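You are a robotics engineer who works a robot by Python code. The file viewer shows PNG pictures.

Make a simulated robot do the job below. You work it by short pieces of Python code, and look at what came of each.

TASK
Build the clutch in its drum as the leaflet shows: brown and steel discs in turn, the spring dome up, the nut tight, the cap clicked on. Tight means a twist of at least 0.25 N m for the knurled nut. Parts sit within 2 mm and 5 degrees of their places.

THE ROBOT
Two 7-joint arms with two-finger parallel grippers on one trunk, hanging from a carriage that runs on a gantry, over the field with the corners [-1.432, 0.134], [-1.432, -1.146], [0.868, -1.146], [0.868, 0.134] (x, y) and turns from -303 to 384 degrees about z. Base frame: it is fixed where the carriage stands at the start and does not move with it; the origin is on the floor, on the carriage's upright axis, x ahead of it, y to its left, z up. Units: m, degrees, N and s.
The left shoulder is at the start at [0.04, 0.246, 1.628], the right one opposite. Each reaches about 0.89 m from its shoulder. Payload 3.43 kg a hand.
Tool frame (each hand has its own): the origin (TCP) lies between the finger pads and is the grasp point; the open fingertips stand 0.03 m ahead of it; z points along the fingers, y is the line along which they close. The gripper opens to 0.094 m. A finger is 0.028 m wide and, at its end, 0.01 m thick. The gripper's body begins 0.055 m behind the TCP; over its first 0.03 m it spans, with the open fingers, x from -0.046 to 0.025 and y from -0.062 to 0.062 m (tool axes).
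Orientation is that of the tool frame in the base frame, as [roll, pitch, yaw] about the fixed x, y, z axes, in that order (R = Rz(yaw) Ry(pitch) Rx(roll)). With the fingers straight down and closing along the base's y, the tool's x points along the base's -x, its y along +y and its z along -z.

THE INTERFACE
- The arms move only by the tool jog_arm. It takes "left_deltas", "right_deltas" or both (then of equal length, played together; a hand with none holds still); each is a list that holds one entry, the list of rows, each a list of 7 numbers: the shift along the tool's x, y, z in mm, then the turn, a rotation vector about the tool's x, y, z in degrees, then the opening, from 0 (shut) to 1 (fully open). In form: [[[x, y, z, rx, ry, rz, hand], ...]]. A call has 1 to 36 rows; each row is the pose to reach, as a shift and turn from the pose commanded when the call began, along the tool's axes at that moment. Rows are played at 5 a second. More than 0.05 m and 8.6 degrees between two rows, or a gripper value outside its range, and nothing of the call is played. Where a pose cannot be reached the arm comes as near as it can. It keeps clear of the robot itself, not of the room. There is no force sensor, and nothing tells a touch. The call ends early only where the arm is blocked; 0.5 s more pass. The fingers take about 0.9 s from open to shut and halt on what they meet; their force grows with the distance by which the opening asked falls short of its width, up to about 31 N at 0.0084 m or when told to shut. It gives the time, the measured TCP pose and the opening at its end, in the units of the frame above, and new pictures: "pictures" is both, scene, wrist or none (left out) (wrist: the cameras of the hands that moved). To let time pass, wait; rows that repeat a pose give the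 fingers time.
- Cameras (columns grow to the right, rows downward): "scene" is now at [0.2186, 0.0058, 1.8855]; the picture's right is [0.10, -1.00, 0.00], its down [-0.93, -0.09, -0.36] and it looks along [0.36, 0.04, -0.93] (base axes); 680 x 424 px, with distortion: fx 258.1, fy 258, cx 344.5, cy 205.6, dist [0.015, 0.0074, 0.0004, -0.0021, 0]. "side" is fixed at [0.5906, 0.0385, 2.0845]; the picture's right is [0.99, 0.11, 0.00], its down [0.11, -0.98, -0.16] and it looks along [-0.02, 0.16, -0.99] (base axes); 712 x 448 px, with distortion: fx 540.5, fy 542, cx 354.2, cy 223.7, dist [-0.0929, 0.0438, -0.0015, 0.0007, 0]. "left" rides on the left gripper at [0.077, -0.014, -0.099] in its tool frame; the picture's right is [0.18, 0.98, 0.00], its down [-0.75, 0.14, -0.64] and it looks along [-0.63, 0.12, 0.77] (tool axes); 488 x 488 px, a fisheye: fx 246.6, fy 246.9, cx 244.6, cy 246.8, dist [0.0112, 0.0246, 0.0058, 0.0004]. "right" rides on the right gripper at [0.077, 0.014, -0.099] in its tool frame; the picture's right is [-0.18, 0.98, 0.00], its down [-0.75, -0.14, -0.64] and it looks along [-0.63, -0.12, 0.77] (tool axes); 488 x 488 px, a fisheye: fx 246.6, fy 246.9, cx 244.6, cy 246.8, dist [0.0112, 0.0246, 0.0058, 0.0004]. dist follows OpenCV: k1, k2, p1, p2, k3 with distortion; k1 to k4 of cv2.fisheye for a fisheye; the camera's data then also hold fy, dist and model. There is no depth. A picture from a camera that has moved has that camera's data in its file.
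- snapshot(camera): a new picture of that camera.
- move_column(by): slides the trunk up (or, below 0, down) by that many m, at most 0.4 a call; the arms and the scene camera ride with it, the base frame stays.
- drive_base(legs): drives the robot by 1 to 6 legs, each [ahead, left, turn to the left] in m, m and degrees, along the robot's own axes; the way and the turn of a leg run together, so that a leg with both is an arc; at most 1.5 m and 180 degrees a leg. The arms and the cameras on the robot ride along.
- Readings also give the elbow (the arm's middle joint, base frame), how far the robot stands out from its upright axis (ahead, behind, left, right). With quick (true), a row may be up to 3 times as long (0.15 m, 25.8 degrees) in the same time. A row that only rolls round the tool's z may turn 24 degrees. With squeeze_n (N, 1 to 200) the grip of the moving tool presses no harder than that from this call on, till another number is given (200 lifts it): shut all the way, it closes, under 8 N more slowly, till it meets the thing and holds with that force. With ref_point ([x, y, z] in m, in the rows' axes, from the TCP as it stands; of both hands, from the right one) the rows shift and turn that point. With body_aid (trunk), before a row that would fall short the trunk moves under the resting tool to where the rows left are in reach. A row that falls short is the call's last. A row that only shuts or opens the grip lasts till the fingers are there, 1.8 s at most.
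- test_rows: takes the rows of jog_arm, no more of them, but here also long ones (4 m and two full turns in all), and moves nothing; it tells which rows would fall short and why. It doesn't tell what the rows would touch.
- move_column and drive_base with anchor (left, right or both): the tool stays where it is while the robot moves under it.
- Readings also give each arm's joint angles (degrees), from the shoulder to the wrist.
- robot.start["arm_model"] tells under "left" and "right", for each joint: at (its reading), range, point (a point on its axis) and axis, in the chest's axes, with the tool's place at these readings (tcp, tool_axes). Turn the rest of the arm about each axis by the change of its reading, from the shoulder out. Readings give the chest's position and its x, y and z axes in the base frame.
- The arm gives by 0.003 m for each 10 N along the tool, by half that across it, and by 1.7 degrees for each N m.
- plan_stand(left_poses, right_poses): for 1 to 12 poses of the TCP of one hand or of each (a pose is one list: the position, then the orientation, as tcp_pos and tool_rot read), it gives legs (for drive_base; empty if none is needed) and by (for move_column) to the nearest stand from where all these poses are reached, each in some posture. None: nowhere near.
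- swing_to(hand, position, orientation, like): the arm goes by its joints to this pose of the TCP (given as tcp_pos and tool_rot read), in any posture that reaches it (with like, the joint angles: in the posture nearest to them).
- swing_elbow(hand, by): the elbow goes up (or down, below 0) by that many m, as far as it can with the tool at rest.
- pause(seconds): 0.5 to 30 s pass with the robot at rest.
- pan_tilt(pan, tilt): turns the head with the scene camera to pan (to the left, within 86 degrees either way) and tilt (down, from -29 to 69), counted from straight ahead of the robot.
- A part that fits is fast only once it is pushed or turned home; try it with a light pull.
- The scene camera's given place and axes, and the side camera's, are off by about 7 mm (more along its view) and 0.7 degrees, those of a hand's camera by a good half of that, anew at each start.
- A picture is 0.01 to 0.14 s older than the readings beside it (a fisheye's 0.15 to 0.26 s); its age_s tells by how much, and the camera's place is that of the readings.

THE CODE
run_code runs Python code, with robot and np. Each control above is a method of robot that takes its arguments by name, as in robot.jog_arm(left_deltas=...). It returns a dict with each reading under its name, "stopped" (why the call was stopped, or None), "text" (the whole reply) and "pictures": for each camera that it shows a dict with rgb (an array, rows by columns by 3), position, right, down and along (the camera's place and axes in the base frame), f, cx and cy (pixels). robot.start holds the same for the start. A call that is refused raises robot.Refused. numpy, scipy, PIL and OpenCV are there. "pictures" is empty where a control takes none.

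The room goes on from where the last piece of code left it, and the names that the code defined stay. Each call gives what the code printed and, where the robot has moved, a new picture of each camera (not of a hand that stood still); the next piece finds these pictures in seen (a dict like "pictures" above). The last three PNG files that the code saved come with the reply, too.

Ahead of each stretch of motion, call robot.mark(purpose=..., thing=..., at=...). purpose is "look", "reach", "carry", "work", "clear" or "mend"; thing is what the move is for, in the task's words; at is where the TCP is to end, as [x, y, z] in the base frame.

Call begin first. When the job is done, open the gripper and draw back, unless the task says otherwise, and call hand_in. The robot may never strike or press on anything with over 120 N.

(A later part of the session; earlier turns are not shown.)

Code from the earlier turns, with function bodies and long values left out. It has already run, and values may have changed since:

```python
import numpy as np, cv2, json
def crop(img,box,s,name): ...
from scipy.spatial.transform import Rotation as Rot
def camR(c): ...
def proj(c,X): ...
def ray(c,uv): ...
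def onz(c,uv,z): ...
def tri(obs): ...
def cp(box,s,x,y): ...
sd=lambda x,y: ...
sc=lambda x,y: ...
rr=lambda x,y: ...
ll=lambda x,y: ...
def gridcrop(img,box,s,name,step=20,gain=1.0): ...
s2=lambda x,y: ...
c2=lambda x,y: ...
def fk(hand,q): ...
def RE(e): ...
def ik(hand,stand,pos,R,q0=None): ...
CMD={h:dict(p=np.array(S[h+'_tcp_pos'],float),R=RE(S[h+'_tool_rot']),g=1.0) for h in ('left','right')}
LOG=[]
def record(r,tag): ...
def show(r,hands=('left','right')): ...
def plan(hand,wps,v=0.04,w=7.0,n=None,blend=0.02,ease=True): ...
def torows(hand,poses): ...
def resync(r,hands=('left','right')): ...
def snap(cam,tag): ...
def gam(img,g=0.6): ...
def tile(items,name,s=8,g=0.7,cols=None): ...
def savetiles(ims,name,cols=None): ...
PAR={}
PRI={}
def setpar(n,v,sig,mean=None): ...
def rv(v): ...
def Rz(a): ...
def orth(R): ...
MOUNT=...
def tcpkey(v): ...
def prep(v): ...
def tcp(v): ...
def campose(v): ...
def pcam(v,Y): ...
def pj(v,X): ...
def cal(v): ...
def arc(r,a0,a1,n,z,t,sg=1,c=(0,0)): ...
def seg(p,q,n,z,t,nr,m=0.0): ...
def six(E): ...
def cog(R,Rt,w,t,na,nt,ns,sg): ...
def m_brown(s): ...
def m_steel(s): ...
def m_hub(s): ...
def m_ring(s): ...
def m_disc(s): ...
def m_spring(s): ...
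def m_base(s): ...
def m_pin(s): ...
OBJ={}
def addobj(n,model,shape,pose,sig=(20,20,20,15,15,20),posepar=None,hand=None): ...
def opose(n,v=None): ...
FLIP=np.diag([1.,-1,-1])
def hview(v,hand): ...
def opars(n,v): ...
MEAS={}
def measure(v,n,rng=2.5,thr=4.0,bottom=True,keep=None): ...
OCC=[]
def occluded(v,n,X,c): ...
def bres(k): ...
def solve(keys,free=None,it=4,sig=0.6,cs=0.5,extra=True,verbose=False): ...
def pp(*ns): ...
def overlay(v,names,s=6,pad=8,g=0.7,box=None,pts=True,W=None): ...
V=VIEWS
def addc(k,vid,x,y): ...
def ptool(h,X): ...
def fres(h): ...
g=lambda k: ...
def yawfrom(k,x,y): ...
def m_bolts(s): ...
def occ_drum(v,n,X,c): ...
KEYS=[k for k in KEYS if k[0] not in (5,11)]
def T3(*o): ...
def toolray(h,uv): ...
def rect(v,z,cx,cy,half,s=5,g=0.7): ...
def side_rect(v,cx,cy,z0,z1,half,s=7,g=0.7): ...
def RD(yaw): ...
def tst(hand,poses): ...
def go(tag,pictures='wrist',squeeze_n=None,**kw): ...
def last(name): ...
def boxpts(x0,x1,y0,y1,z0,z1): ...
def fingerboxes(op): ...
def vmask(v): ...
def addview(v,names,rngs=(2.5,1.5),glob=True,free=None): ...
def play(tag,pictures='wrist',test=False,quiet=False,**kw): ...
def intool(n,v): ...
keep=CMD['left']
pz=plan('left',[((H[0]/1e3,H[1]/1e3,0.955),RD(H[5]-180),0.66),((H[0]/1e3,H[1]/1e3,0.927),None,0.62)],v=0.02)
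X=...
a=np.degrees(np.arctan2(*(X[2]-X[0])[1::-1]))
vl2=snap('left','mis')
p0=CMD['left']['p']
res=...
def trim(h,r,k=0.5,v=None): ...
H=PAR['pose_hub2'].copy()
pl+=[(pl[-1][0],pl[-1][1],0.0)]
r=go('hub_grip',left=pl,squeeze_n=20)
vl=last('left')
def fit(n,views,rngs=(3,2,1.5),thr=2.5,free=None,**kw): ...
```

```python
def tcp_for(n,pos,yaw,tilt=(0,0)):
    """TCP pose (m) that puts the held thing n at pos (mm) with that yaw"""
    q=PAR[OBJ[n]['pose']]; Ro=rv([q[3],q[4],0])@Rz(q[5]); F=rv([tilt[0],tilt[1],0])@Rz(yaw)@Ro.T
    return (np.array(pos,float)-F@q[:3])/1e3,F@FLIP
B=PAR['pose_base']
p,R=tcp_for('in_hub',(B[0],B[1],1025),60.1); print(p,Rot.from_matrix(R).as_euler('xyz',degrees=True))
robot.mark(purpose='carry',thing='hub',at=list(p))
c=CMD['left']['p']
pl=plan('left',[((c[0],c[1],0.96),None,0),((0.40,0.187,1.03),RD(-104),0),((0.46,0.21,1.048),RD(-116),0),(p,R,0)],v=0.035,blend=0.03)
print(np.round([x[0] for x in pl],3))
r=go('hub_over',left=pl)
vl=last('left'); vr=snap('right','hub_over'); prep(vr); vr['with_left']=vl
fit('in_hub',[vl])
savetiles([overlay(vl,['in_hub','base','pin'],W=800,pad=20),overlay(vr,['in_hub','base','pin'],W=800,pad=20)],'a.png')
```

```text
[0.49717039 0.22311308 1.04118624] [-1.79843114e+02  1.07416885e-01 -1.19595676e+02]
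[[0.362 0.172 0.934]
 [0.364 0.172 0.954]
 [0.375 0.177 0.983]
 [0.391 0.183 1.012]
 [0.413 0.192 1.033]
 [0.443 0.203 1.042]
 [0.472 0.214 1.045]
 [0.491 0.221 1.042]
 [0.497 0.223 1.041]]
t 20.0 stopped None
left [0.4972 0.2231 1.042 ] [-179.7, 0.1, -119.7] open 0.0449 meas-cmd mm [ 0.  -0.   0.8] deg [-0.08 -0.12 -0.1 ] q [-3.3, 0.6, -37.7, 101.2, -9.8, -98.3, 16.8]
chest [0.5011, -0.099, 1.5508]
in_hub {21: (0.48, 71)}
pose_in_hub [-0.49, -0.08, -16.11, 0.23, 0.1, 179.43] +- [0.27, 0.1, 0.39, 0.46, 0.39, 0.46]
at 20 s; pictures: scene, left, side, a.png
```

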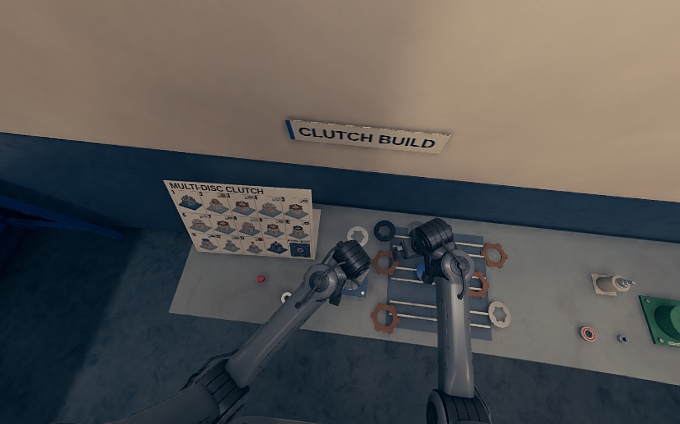

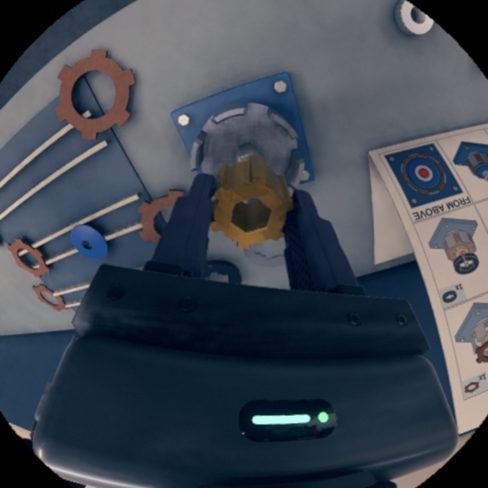

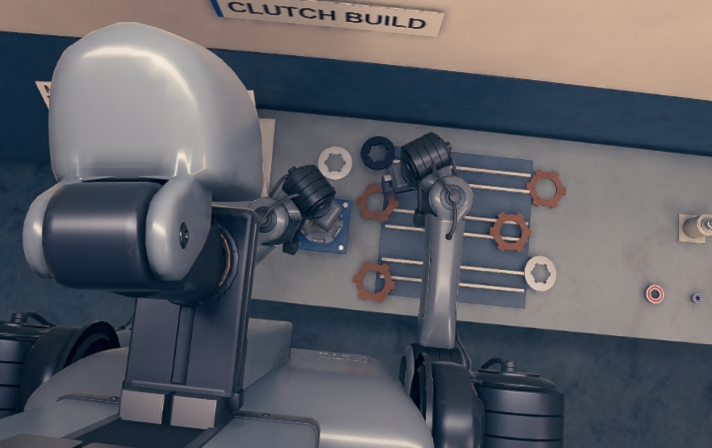

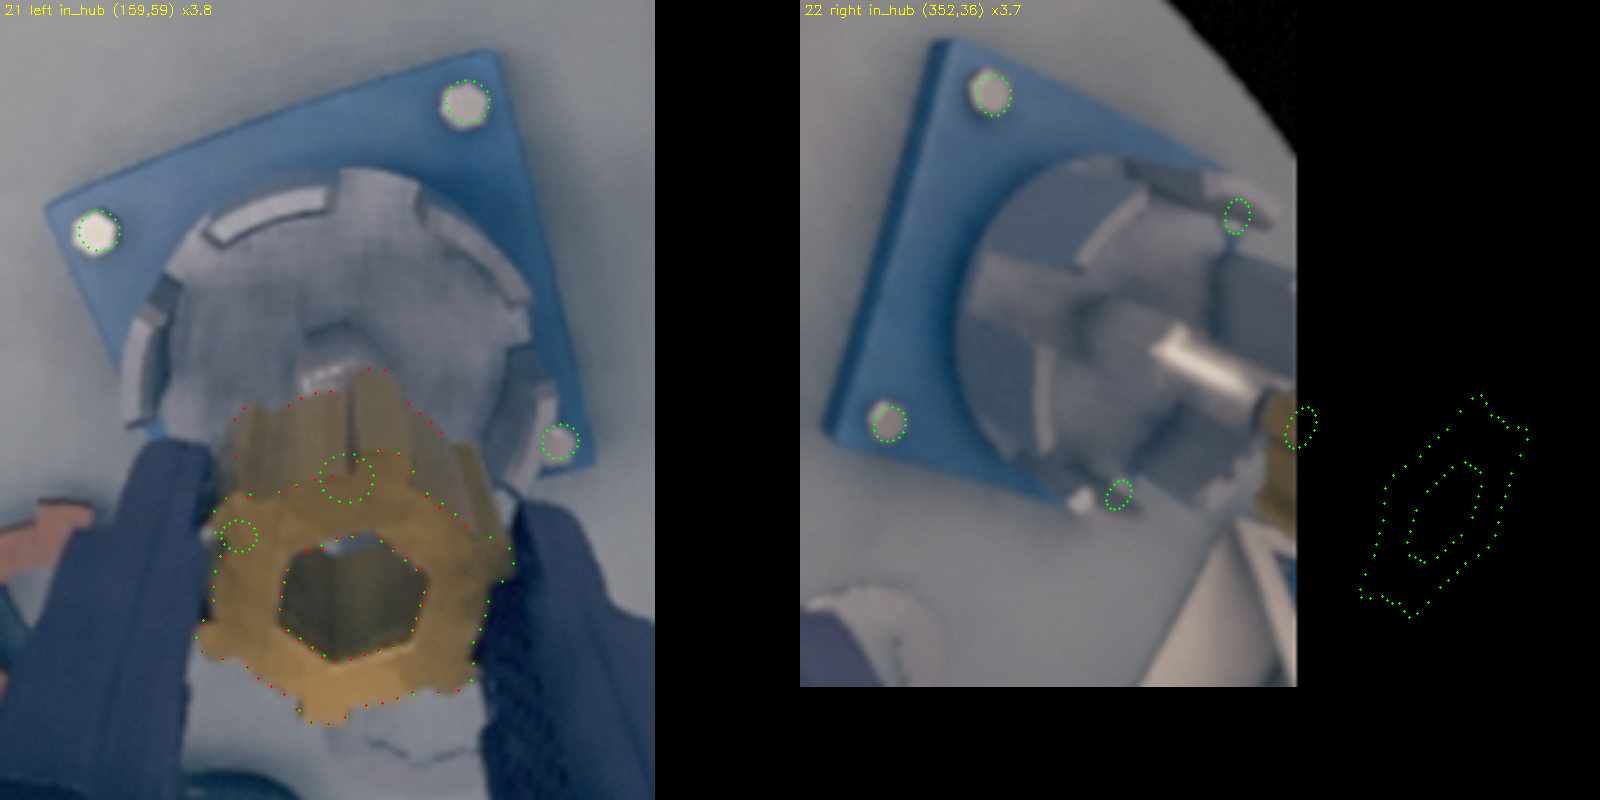

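```python
def m_posts(s):
    r1,r2,w,z,zf=s[:5]
    a1=np.arcsin((w+1.5)/r1); a2=np.arcsin((w+1.5)/r2)
    E=[arc(r1,a1,np.pi/3-a1,8,z,0.3,-1),arc(r2,a2,np.pi/3-a2,8,z,0.3,1),
       seg((np.sqrt(r1**2-w*w),w),(np.sqrt(r2**2-w*w),w),1,z,0.3,(0,-1)),seg((np.sqrt(r1**2-w*w),-w),(np.sqrt(r2**2-w*w),-w),1,z,0.3,(0,1))]
    return six(np.vstack(E))
setpar('s_posts',[42.2,46.8,11,48.3,15.5],[1.5,1.5,1.5,3,1e-6])
addobj('posts',m_posts,'s_posts',None,posepar='pose_base')
def occ_cyl(v,n,X,c):
    out=np.zeros(len(X),bool)
    L=list(v.get('held',[]))
    for m,rad,z0,z1 in L:
        if m==n: continue
        p,R=opose(m,v); Xl=(X-p)@R; cl=(c-p)@R
        for z in np.arange(z0,z1+.1,2):
            t=(z-Xl[:,2])/(cl[2]-Xl[:,2]); Y=Xl+t[:,None]*(cl-Xl); out|=(t>0)&(t<1)&(np.hypot(Y[:,0],Y[:,1])<rad)
    if n=='posts':
        q=PAR['pose_base']
        for z in np.arange(948,988,3):
            t=(z-X[:,2])/(c[2]-X[:,2]); Y=X+t[:,None]*(c-X); out|=(t>0)&(np.hypot(Y[:,0]-q[0],Y[:,1]-q[1])<10.5)
    return out
OCC[:]=[occ_drum,occ_cyl]
vl['held']=[('in_hub',25.5,-34,0)]
print(addview(vl,'base brownB nut spring brownC'))
KEYS.append((vl['id'],'in_hub'))
PV=[1,3,6,7,9,10,12,13,19,vl['id']]
KEYS+=[(i,'posts') for i in PV]
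KEYS+=[(20,'nut'),(20,'cap')] if (20,'nut') not in KEYS else []
for rng in (2,1.5):
    for i in PV: measure(V[i],'posts',rng,thr=3)
    res=solve(KEYS,it=2,cs=0.4)
print({k:round(x,2) for k,x in res.items() if k[1]=='posts' or k[0]==vl['id']})
pp('mount_left','mount_right','pose_base','s_posts','s_pin','s_hub','pose_in_hub',tcpkey(vl))
def where(n,v):
    p,R=opose(n,v); B=PAR['pose_base']
    print(n,'rel. drum axis',np.round(p[:2]-B[:2],2),'z %.1f'%p[2],'lean',np.round(np.degrees(R[:2,2]),2),'yaw',round((np.degrees(np.arctan2(R[1,0],R[0,0]))-B[5]+30)%60-30,2))
where('in_hub',vl)
savetiles([overlay(V[i],['posts'],W=530,pad=10) for i in (7,10,12,13,19,vl['id'])],'a.png',3)
```

```text
{'base': (0.3, 39), 'brownB': (0.35, 94), 'nut': (0.46, 39), 'spring': (0.36, 54), 'brownC': (0.34, 80)}
{(21, 'base'): 0.28, (21, 'brownB'): 0.32, (21, 'nut'): 0.45, (21, 'spring'): 0.33, (21, 'brownC'): 0.33, (21, 'in_hub'): 0.42, (1, 'posts'): 0.55, (3, 'posts'): 0.26, (6, 'posts'): 0.4, (7, 'posts'): 0.34, (9, 'posts'): 0.49, (10, 'posts'): 0.45, (12, 'posts'): 0.4, (13, 'posts'): 0.26, (19, 'posts'): 0.29, (21, 'posts'): 0.19}
mount_left [-5.44, -2.81, 2.12, -0.29, -0.37, -0.15] +- [0.31, 0.26, 0.5, 0.05, 0.06, 0.07]
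mount_right [4.71, -0.5, -1.75, -0.08, -0.62, 0.0] +- [0.37, 0.27, 0.53, 0.05, 0.05, 0.07]
pose_base [497.67, 223.85, 897.72, 0.0, 0.0, 0.08] +- [0.22, 0.27, 0.55, 0.0, 0.0, 0.08]
s_posts [42.69, 47.08, 11.83, 49.25, 15.5] +- [0.07, 0.07, 0.1, 0.18, 0.0]
s_pin [4.74, 88.7] +- [0.11, 0.45]
s_hub [10.0, 19.68, 23.51, 3.7, 32.71] +- [0.05, 0.06, 0.08, 0.07, 0.39]
pose_in_hub [-0.25, -0.1, -16.0, 0.28, 0.03, 179.57] +- [0.39, 0.22, 0.62, 0.47, 0.42, 0.47]
tcp_left_9 [-0.87, -0.12, -0.65, 0.0, 0.06, 0.28] +- [0.24, 0.25, 0.25, 0.05, 0.04, 0.04]
in_hub rel. drum axis [-1.3  -0.35] z 1025.1 lean [-0.51  0.16] yaw 0.06
at 20 s; pictures: a.png
```

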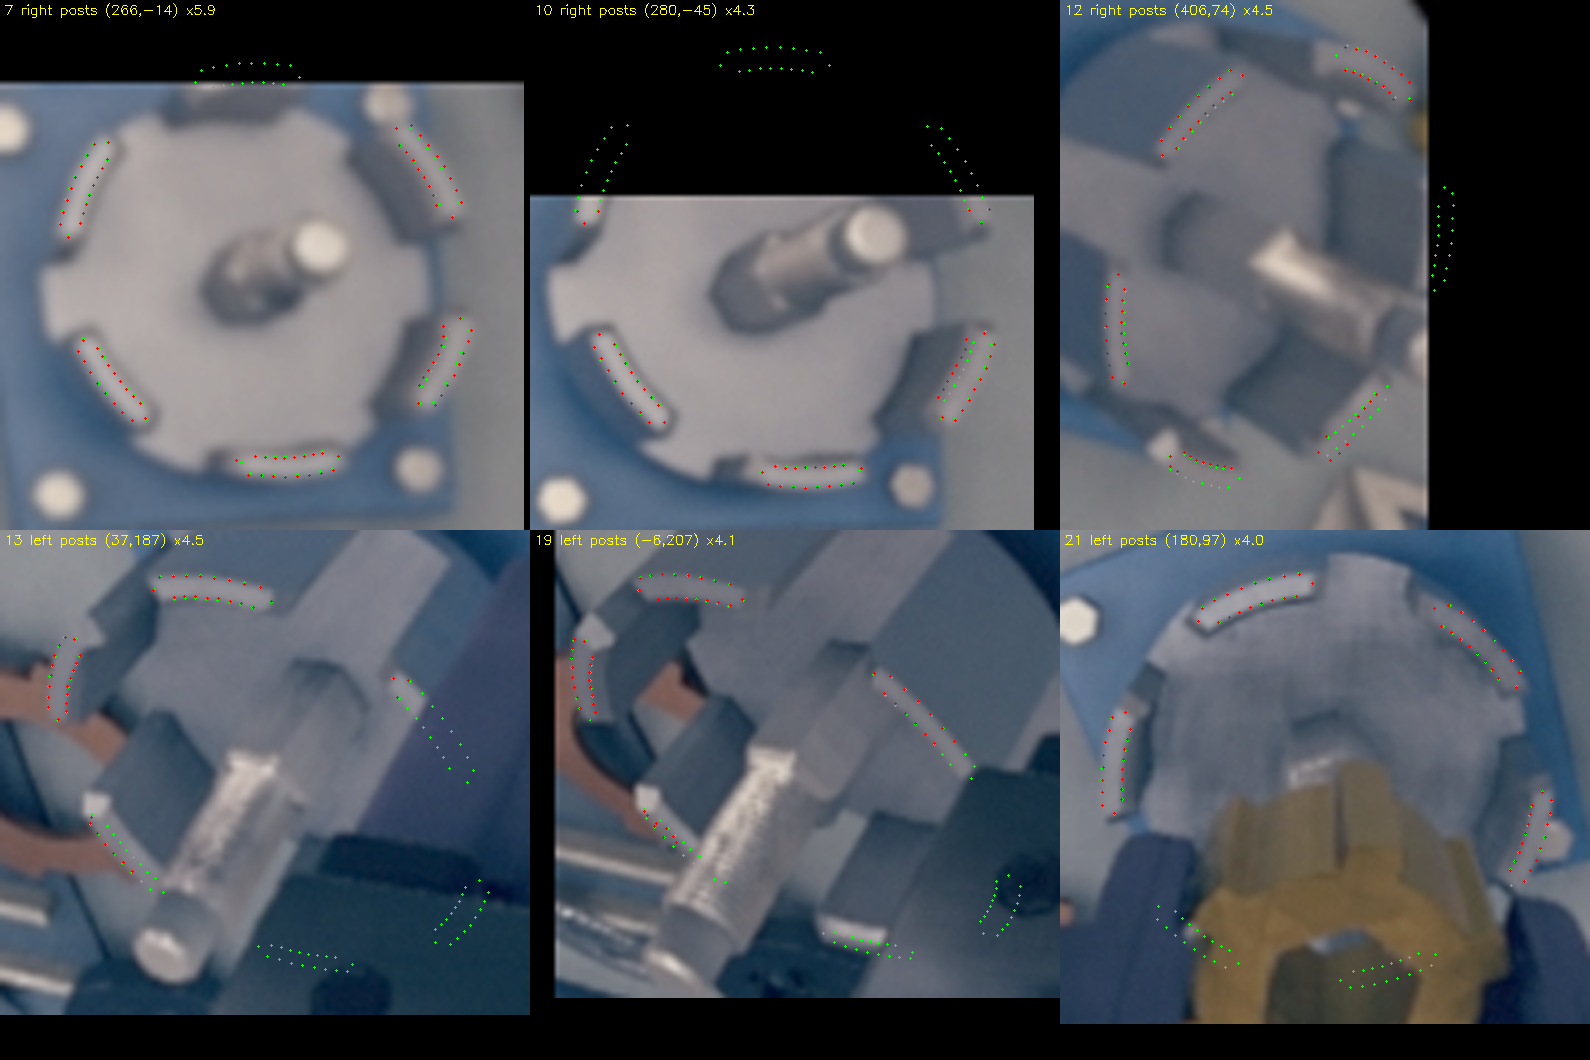

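```python
TSIG=[.6,.6,.6,.11,.11,.11]
for k in PAR:
    if k.startswith('tcp_'): PRI[k]=(PRI[k][0],np.array(TSIG))
_prep0=prep
def prep(v):
    new=v['name'] in MOUNT and tcpkey(v) not in PAR
    _prep0(v)
    if new: PRI[tcpkey(v)]=(np.zeros(6),np.array(TSIG))
res=solve(KEYS,it=2,cs=0.4); pp('mount_left','mount_right','pose_base',tcpkey(vl)); where('in_hub',vl)
setpar('pose_in_hub',PAR['pose_in_hub'],(1,.3,1,.2,.2,.3),mean=[0,0,-16,0,0,180]); fit('in_hub',[vl],rngs=(1.5,)); where('in_hub',vl)
trim('left',r,1.0,vl)
B=PAR['pose_base']
p,R=tcp_for('in_hub',(B[0],B[1],981.5),60+B[5])
print(np.round((p-CMD['left']['p'])*1000,2))
robot.mark(purpose='carry',thing='hub',at=list(p))
r=go('hub_low',left=plan('left',[((p[0],p[1],1.034),R,0),(p,R,0)],v=0.012,blend=0.004))
vl=last('left'); vl['held']=[('in_hub',25.5,-34,0)]
print(addview(vl,'base posts brownB')); fit('in_hub',[vl],rngs=(1.5,)); where('in_hub',vl); pp(tcpkey(vl))
savetiles([overlay(vl,['in_hub','base','pin','posts'],W=1000,pad=20,pts=False)],'a.png')
```

```text
mount_left [-5.57, -2.82, 2.32, -0.29, -0.38, -0.16] +- [0.35, 0.28, 0.53, 0.06, 0.07, 0.08]
mount_right [4.56, -0.66, -1.55, -0.1, -0.62, -0.05] +- [0.4, 0.3, 0.56, 0.06, 0.07, 0.08]
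pose_base [497.69, 223.97, 897.58, 0.0, 0.0, 0.12] +- [0.25, 0.32, 0.58, 0.0, 0.0, 0.09]
tcp_left_9 [-0.86, -0.22, -0.55, 0.02, 0.1, 0.36] +- [0.27, 0.3, 0.29, 0.08, 0.06, 0.05]
in_hub rel. drum axis [-1.27 -0.49] z 1025.1 lean [-0.47  0.15] yaw 0.11
in_hub {21: (0.42, 71)}
pose_in_hub [-0.32, -0.04, -16.04, 0.03, -0.0, 179.95] +- [0.23, 0.09, 0.35, 0.19, 0.18, 0.25]
in_hub rel. drum axis [-1.24 -0.54] z 1025.1 lean [-0.23  0.06] yaw 0.49
[  1.3    0.53 -43.64]
t 21.5 stopped None
left [0.4978 0.2234 0.9976] [179.9, 0.1, -120.1] open 0.0449 meas-cmd mm [ 0.2 -0.3  0.1] deg [ 0.12  0.01 -0.27] q [-2.2, 1.6, -39.1, 94.1, -9.4, -91.3, 17.6]
chest [0.5011, -0.0989, 1.5508]
{'base': (0.3, 33), 'posts': (0.3, 53), 'brownB': (0.29, 84)}
in_hub {23: (0.43, 71)}
pose_in_hub [-0.21, -0.03, -15.8, 0.05, -0.04, 180.03] +- [0.23, 0.09, 0.36, 0.19, 0.18, 0.25]
in_hub rel. drum axis [-0.8  -0.18] z 982.8 lean [-0.05 -0.07] yaw -0.28
tcp_left_10 [-0.91, 0.14, 1.12, -0.01, -0.06, -0.1] +- [0.11, 0.12, 0.21, 0.07, 0.07, 0.04]
at 21 s; pictures: scene, left, side, a.png
```

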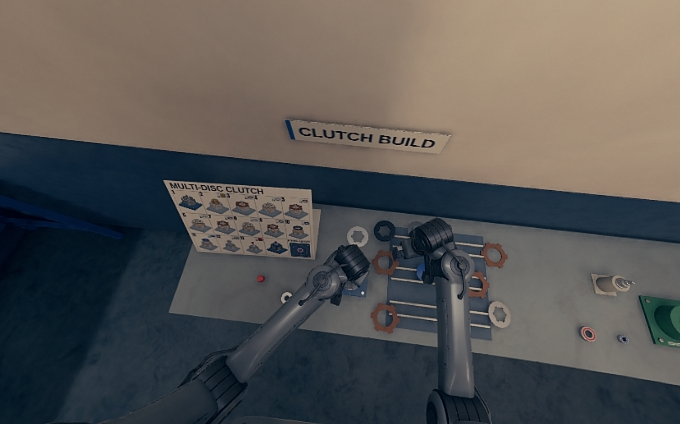

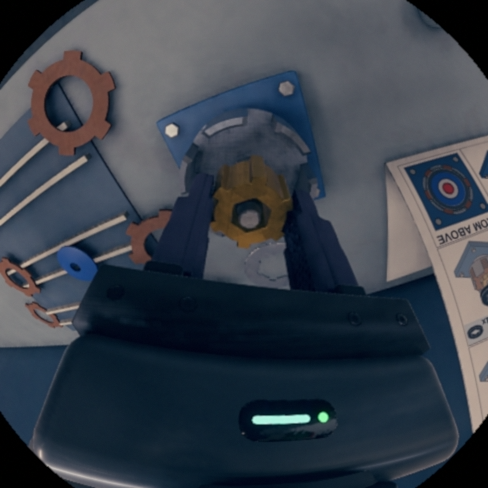

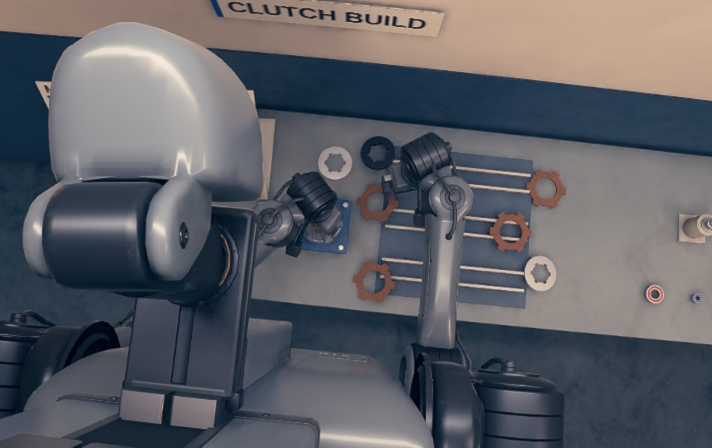

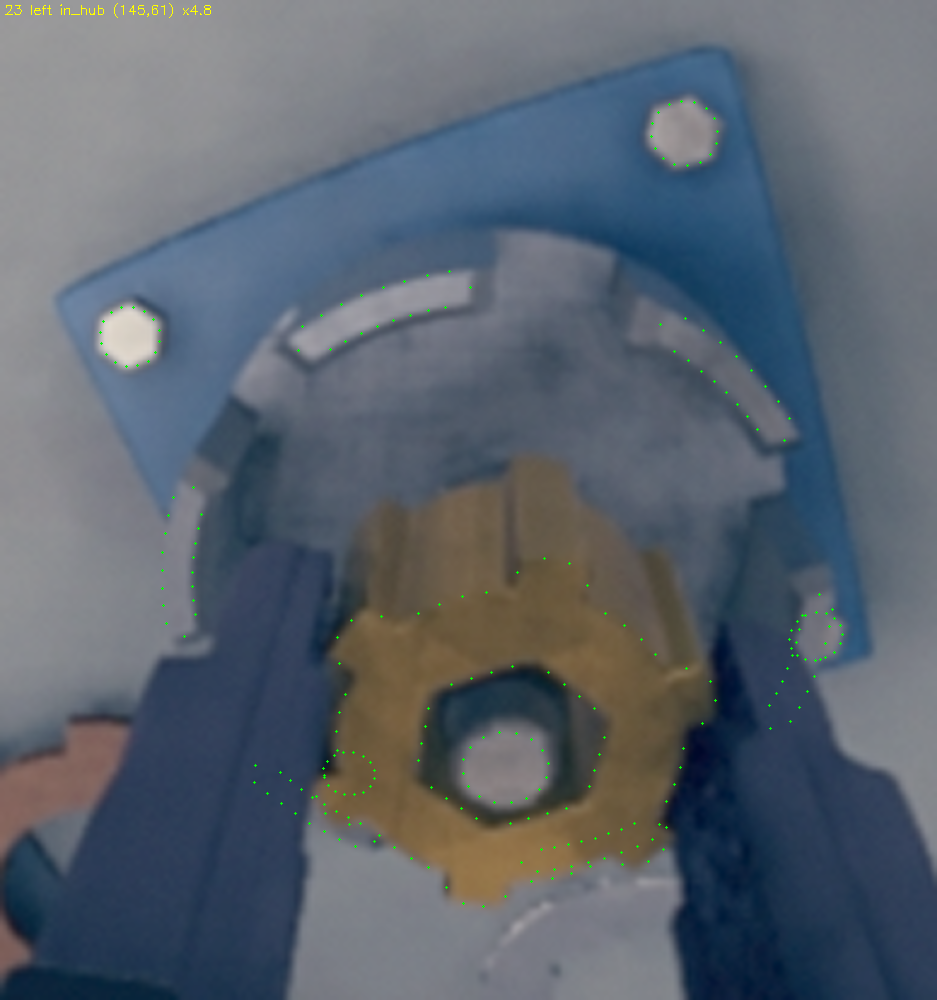

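```python
KEYS.append((vl['id'],'pin')); measure(vl,'pin',1.5)
c=CMD['left']['p']+np.array([0.0007,0.0002,0])
robot.mark(purpose='carry',thing='hub',at=[c[0],c[1],0.9615])
r=go('hub_hex',left=plan('left',[(c-[0,0,0.002],Rz(0.15)@CMD['left']['R'],0),(c-[0,0,0.012],None,0)],v=0.005,blend=0))
vl=last('left'); vl['held']=[('in_hub',25.5,-34,0)]
print(addview(vl,'base posts pin brownB')); fit('in_hub',[vl],rngs=(1.5,)); where('in_hub',vl); pp(tcpkey(vl))
```

```text
t 22.6 stopped None
left [0.4975 0.2237 0.9856] [179.9, 0.2, -120.1] open 0.0449 meas-cmd mm [-0.8 -0.2  0.1] deg [ 0.21 -0.04 -0.42] q [-1.8, 1.7, -39.5, 91.9, -9.2, -89.3, 17.9]
chest [0.501, -0.099, 1.5508]
{'base': (0.4, 33), 'posts': (0.39, 62), 'pin': (0.65, 11), 'brownB': (0.27, 84)}
in_hub {24: (0.6, 67)}
pose_in_hub [-0.3, 0.01, -15.8, 0.05, -0.05, 180.01] +- [0.25, 0.1, 0.4, 0.19, 0.18, 0.26]
in_hub rel. drum axis [0.33 0.32] z 971.0 lean [-0.2  -0.13] yaw -0.34
tcp_left_11 [0.31, 0.26, 1.03, -0.03, -0.17, -0.14] +- [0.08, 0.1, 0.16, 0.07, 0.06, 0.04]
at 23 s; pictures: scene, left, side
```

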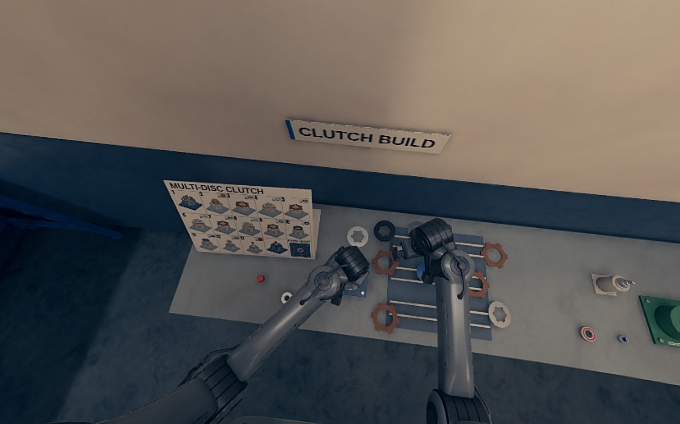

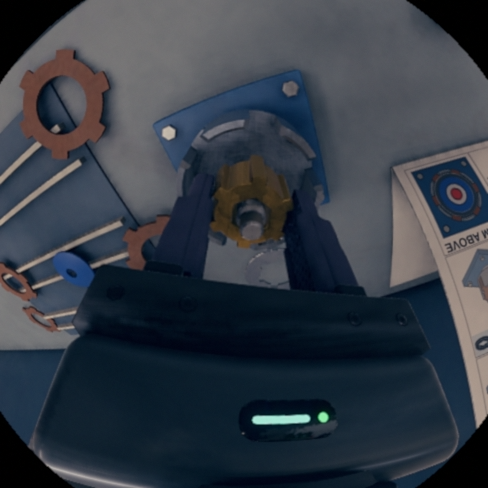

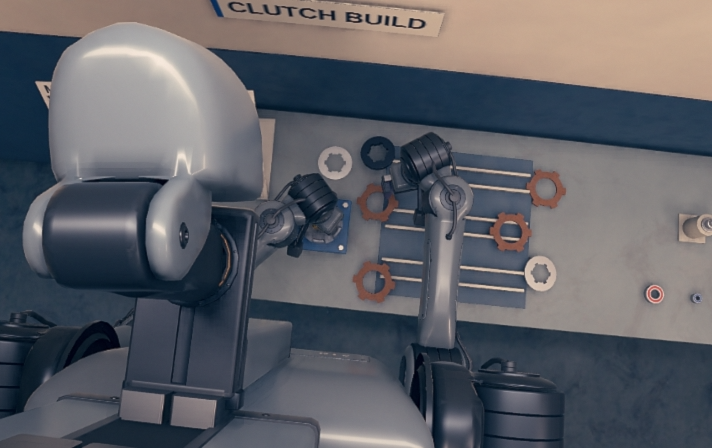

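```python
KEYS[:]=[k for k in KEYS if k!=(24,'pin')]
c=CMD['left']['p']+np.array([-0.0002,-0.0002,0])
r=go('hub_seat',left=plan('left',[(c-[0,0,0.0275],None,0)],v=0.009,blend=0))
vl=last('left'); vl['held']=[('in_hub',25.5,-34,0)]
print(addview(vl,'base posts brownB')); fit('in_hub',[vl],rngs=(2.5,1.5,)); where('in_hub',vl); pp(tcpkey(vl))
savetiles([overlay(vl,['in_hub','base','pin','posts'],W=1000,pad=20,pts=False)],'a.png')
```

```text
t 24.0 stopped None
left [0.4969 0.2237 0.9625] [179.9, 0.2, -120.1] open 0.0449 meas-cmd mm [-1.2  0.   4.5] deg [ 0.21 -0.04 -0.42] q [-1.0, 1.8, -40.2, 87.7, -8.8, -85.6, 18.1]
chest [0.5002, -0.0991, 1.5509]
{'base': (0.43, 24), 'posts': (0.39, 54), 'brownB': (0.28, 65)}
in_hub {25: (0.67, 63)}
pose_in_hub [-0.76, -0.16, -15.69, 0.02, -0.07, 179.98] +- [0.32, 0.12, 0.5, 0.19, 0.19, 0.29]
in_hub rel. drum axis [0.34 0.92] z 947.4 lean [-0.1  -0.14] yaw -0.29
tcp_left_12 [0.74, 0.39, 0.43, -0.01, -0.1, -0.06] +- [0.08, 0.08, 0.17, 0.07, 0.07, 0.04]
at 24 s; pictures: scene, left, side, a.png
```

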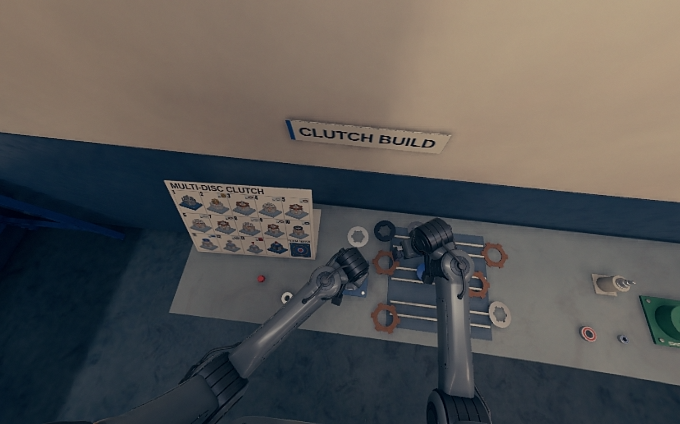

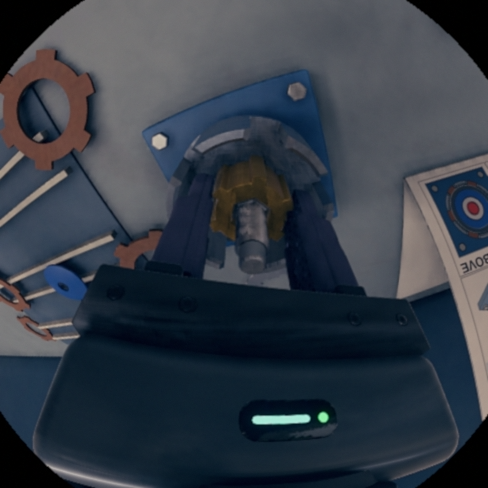

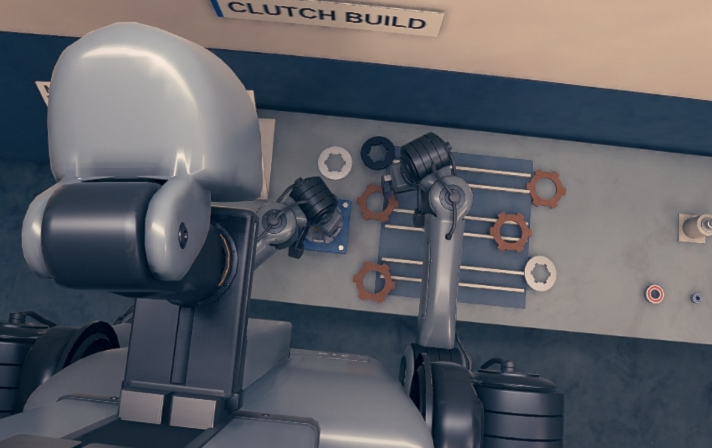

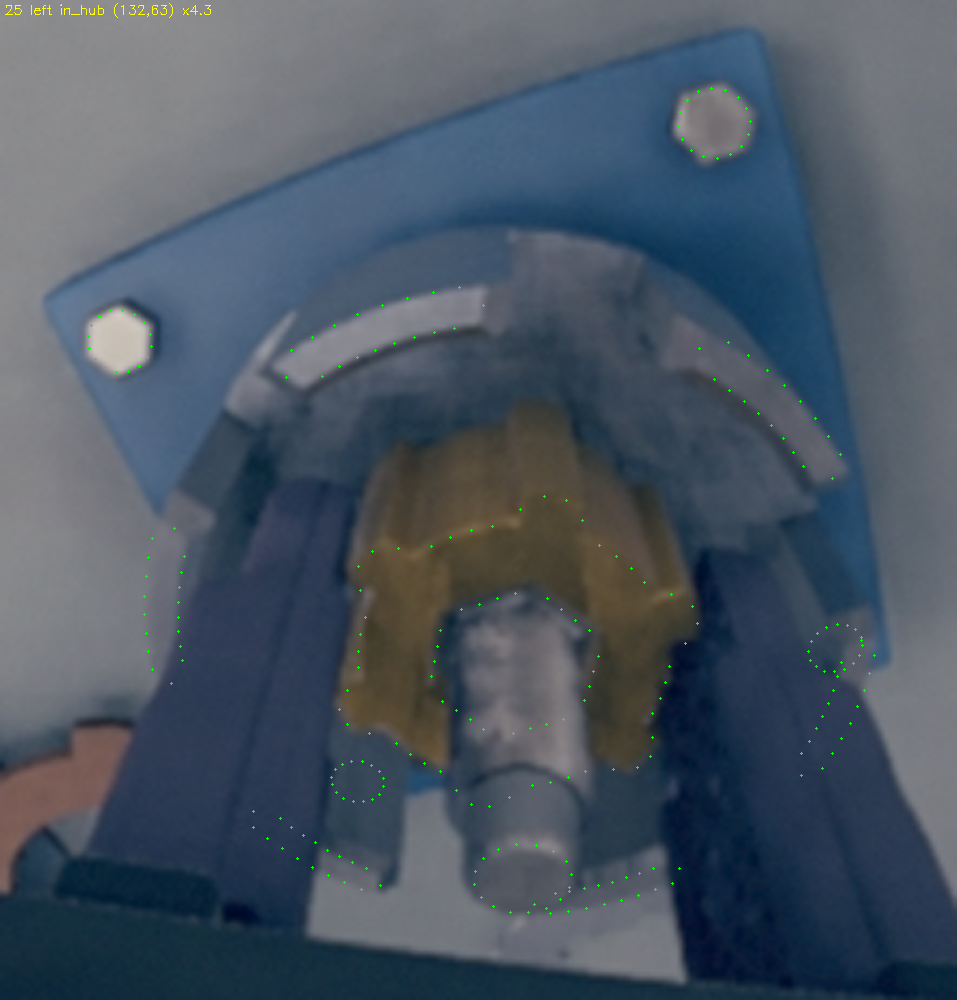

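```python
KEYS[:]=[k for k in KEYS if k[0]!=25 or k[1]!='posts']
B=PAR['pose_base']
ring=np.array([[B[0]+47*np.cos(a),B[1]+47*np.sin(a),z] for a in np.arange(0,6.28,.3) for z in (920,950)])
m=vmask(V[9]); best=[]
for x in (300,320,335):
  for y in (130,160,190):
    for z in (1000,1030,1060):
      for yaw in (-70,-80,-90,-100,-110,-120,-135):
        R=RD(yaw); u=ptool('left',(ring-[x,y,z])@R); ui=np.clip(np.round(u).astype(int),0,487)
        best.append((round(m[ui[:,1],ui[:,0]].mean(),2),round(np.ptp(u[:,0])*np.ptp(u[:,1])),x,y,z,yaw))
print(sorted(best,reverse=True)[:12])
def grasp(n,ang,depth,dx=0):
    """TCP for a disc: closing line at ang (deg, in the disc's frame), fingertips 'depth' mm below its top face"""
    p,R=opose(n); F=R@Rz(ang); return (p+F@np.array([dx,0,30-depth]))/1e3,F@FLIP
for n in ('brownA','brownB','brownC','brownD','steelA','steelB','steelC','black','spring'): pp('pose_'+n)
p,R=grasp('brownA',-60,3.5); print(p,Rot.from_matrix(R).as_euler('xyz',degrees=True))
def tips(p,R,op):
    X=np.array([(a*14,s*(op/2+b),30) for s in (1,-1) for b in (0,9.5) for a in (1,-1)]); return np.round(p*1e3+X@R.T,1)
print(tips(p,R,94))
for k in ('rail2_l','rail4_l','rail5_l','rail6_r'): pp('pt_'+k)
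savetiles([rect(V[i],892,680,300,150,s=2.6) for i in (3,7,10,12)],'a.png',2)
```

```text
[(np.float64(1.0), 11862, 335, 190, 1030, -70), (np.float64(1.0), 11409, 335, 190, 1000, -90), (np.float64(1.0), 10665, 335, 190, 1030, -80), (np.float64(1.0), 10399, 335, 160, 1030, -70), (np.float64(1.0), 10273, 320, 190, 1030, -80), (np.float64(1.0), 9675, 335, 190, 1060, -70), (np.float64(1.0), 9586, 335, 190, 1030, -90), (np.float64(1.0), 9423, 320, 190, 1060, -70), (np.float64(1.0), 9280, 335, 160, 1030, -80), (np.float64(1.0), 9161, 320, 190, 1030, -90), (np.float64(1.0), 9033, 335, 130, 1030, -70), (np.float64(1.0), 8977, 320, 160, 1030, -80)]
pose_brownA [615.39, 286.46, 891.65, -5.87, -10.21, -1.93] +- [0.34, 0.42, 0.61, 0.31, 0.29, 0.16]
pose_brownB [625.08, 108.87, 891.14, 5.72, -11.27, -3.8] +- [0.37, 0.4, 0.63, 0.38, 0.37, 0.18]
pose_brownC [918.66, 250.01, 897.14, -0.07, 0.3, 2.83] +- [0.69, 0.71, 0.76, 0.28, 0.25, 0.22]
pose_brownD [997.24, 359.88, 886.16, 0.29, 3.12, -1.31] +- [0.86, 0.86, 0.88, 0.32, 0.29, 0.31]
pose_steelA [510.27, 369.86, 882.17, 0.15, 0.3, 4.51] +- [0.36, 0.43, 0.65, 0.46, 0.44, 0.49]
pose_steelB [727.47, 415.75, 890.18, -12.07, -0.46, -9.07] +- [0.53, 0.63, 0.81, 0.44, 0.44, 0.9]
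pose_steelC [993.68, 165.36, 889.13, -1.25, 10.48, 1.47] +- [0.84, 0.8, 0.97, 0.68, 0.5, 0.89]
pose_black [604.78, 399.84, 895.48, -2.98, -10.53, 14.33] +- [0.41, 0.51, 0.65, 0.41, 0.35, 0.88]
pose_spring [754.85, 267.74, 895.42, 0.34, -0.71, 0.0] +- [0.46, 0.54, 0.68, 0.4, 0.41, 0.0]
[0.61070087 0.28915277 0.91759679] [-173.68388281   -9.96314793  -62.48176434]
[[581.4 251.5 885.6]
 [568.6 276.  880.7]
 [573.1 247.  884.5]
 [560.3 271.4 879.7]
 [663.4 296.3 895.7]
 [650.7 320.7 890.9]
 [671.7 300.8 896.8]
 [658.9 325.2 891.9]]
pt_rail2_l [638.12, 347.37, 890.29] +- [0.8, 1.1, 2.54]
pt_rail4_l [637.89, 235.33, 890.25] +- [0.71, 0.67, 2.02]
pt_rail5_l [638.18, 161.33, 891.14] +- [1.23, 1.07, 3.4]
pt_rail6_r [956.59, 124.69, 893.28] +- [2.93, 1.39, 6.96]
at 24 s; pictures: a.png
```

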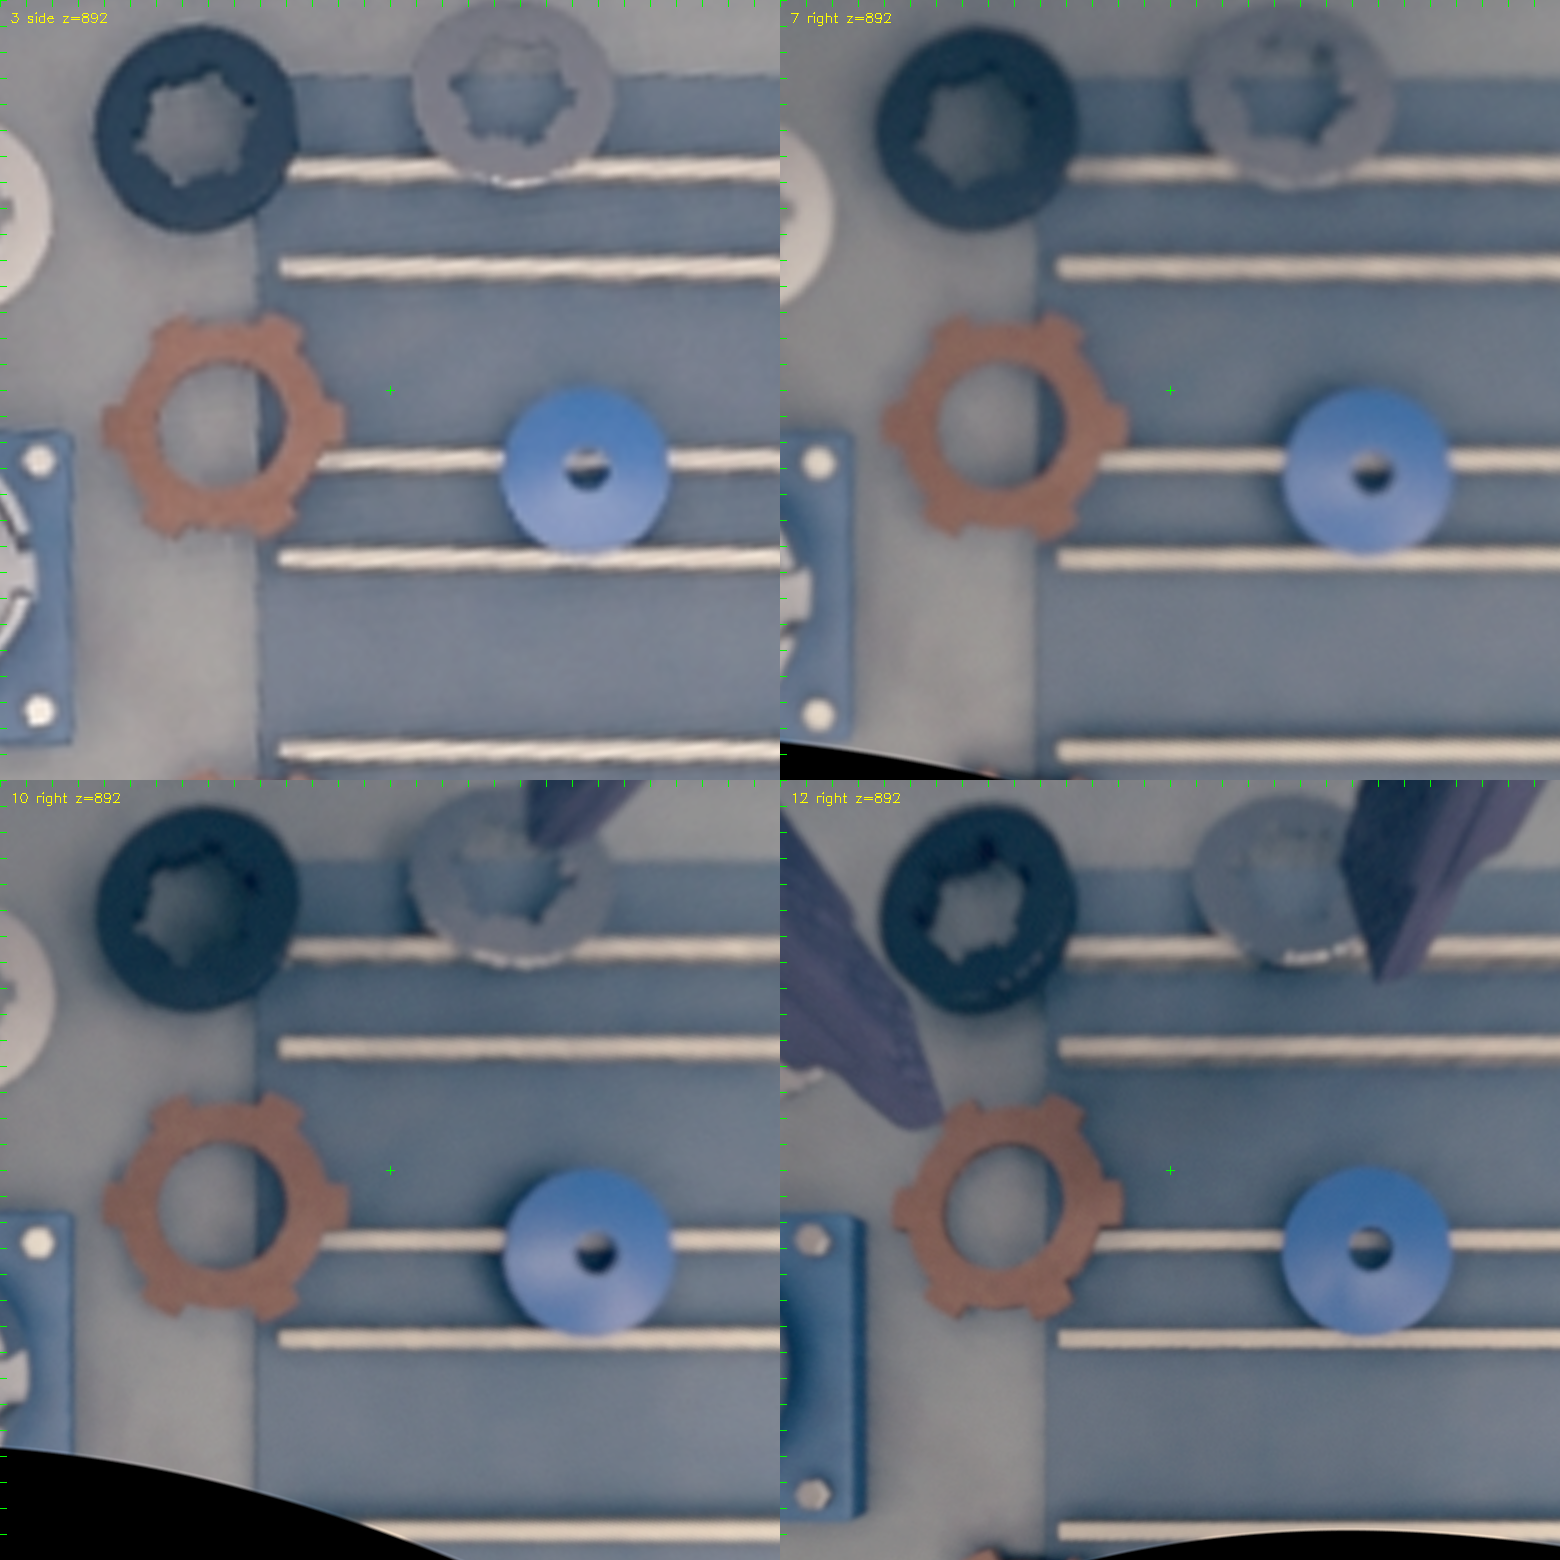

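```python
c=CMD['left']['p'].copy(); Rl=CMD['left']['R']
robot.mark(purpose='clear',thing='hub',at=[0.325,0.185,1.03])
r=go('hub_rel',pictures='none',left=[(c+[0,0,0.003],Rl,0.565),(c+[0,0,0.004],Rl,0.565),(c+[0,0,0.004],Rl,0.565)])
assert r['left_opening']>0.049
c=CMD['left']['p'].copy()
pl=plan('left',[((c[0],c[1],1.028),None,0.565),((0.45,0.213,1.035),RD(-110),0.6),((0.325,0.185,1.03),RD(-80),0.62)],v=0.04,blend=0.012)
p,R=grasp('brownA',0,-10)
robot.mark(purpose='reach',thing='first brown disc',at=list(p))
pr=plan('right',[((0.68,0.295,1.01),RD(-40),1),((0.64,0.293,0.975),Rot.from_matrix(R).as_matrix()@Rot.from_euler('z',10,degrees=True).as_matrix(),1),(p+R@[0,0,-0.012],R,1),(p,R,1)],v=0.03,w=7,blend=0.02)
print(len(pl),len(pr)); 
for a,b in zip(pl+[pl[-1]]*10,pr): print(np.round(a[0],3),np.round(b[0],3),np.round(Rot.from_matrix(b[1]).as_euler('xyz',degrees=True)))
r=go('preA',left=pl,right=pr)
vl,vr=last('left'),last('right')
savetiles([overlay(vl,['base','posts','pin'],W=800,pad=20,pts=False),overlay(vr,['brownA'],W=800,pad=30,pts=False)],'a.png')
```

```text
t 24.7 stopped None
left [0.4996 0.2237 0.9616] [179.8, 0.1, -120.1] open 0.0531 meas-cmd mm [ 1.5  0.  -0.4] deg [ 0.17  0.1  -0.42] q [-0.9, 1.8, -40.2, 87.5, -8.8, -85.4, 18.1]
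chest [0.5, -0.0986, 1.5494]
10 13
[0.498 0.224 0.97 ] [0.678 0.301 1.026] [180.   0. -71.]
[0.498 0.224 0.993] [0.679 0.3   1.023] [180.   0. -66.]
[0.495 0.223 1.027] [0.679 0.299 1.02 ] [180.   0. -59.]
[0.462 0.216 1.033] [0.679 0.297 1.016] [180.   0. -52.]
[0.432 0.209 1.034] [0.68  0.296 1.012] [180.   0. -45.]
[0.403 0.203 1.033] [0.677 0.295 1.007] [180.  -1. -38.]
[0.375 0.196 1.032] [0.668 0.294 0.999] [179.  -4. -31.]
[0.348 0.19  1.031] [0.659 0.294 0.991] [179.  -6. -25.]
[0.331 0.186 1.03 ] [0.649 0.293 0.983] [178.  -9. -18.]
[0.325 0.185 1.03 ] [0.639 0.293 0.974] [176. -11. -12.]
[0.325 0.185 1.03 ] [0.619 0.292 0.955] [175. -11.  -5.]
[0.325 0.185 1.03 ] [0.609 0.291 0.937] [174. -10.  -1.]
[0.325 0.185 1.03 ] [0.608 0.291 0.931] [174. -10.  -1.]
t 27.7 stopped None
left [0.3254 0.187  1.0291] [179.9, 0.0, -80.2] open 0.0582 meas-cmd mm [ 0.4  2.  -0.9] deg [-0.02  0.1  -0.2 ] q [-21.8, 7.2, -16.8, 116.3, 3.4, -93.5, 23.8]
right [0.6098 0.2906 0.933 ] [174.4, -10.6, -1.5] open 0.0938 meas-cmd mm [1.5 0.1 2.2] deg [-0.02 -0.21 -0.08] q [12.4, 4.4, -27.0, 68.6, -50.5, -86.5, -12.0]
chest [0.5005, -0.0984, 1.5523]
at 28 s; pictures: scene, right, left, side, a.png
```

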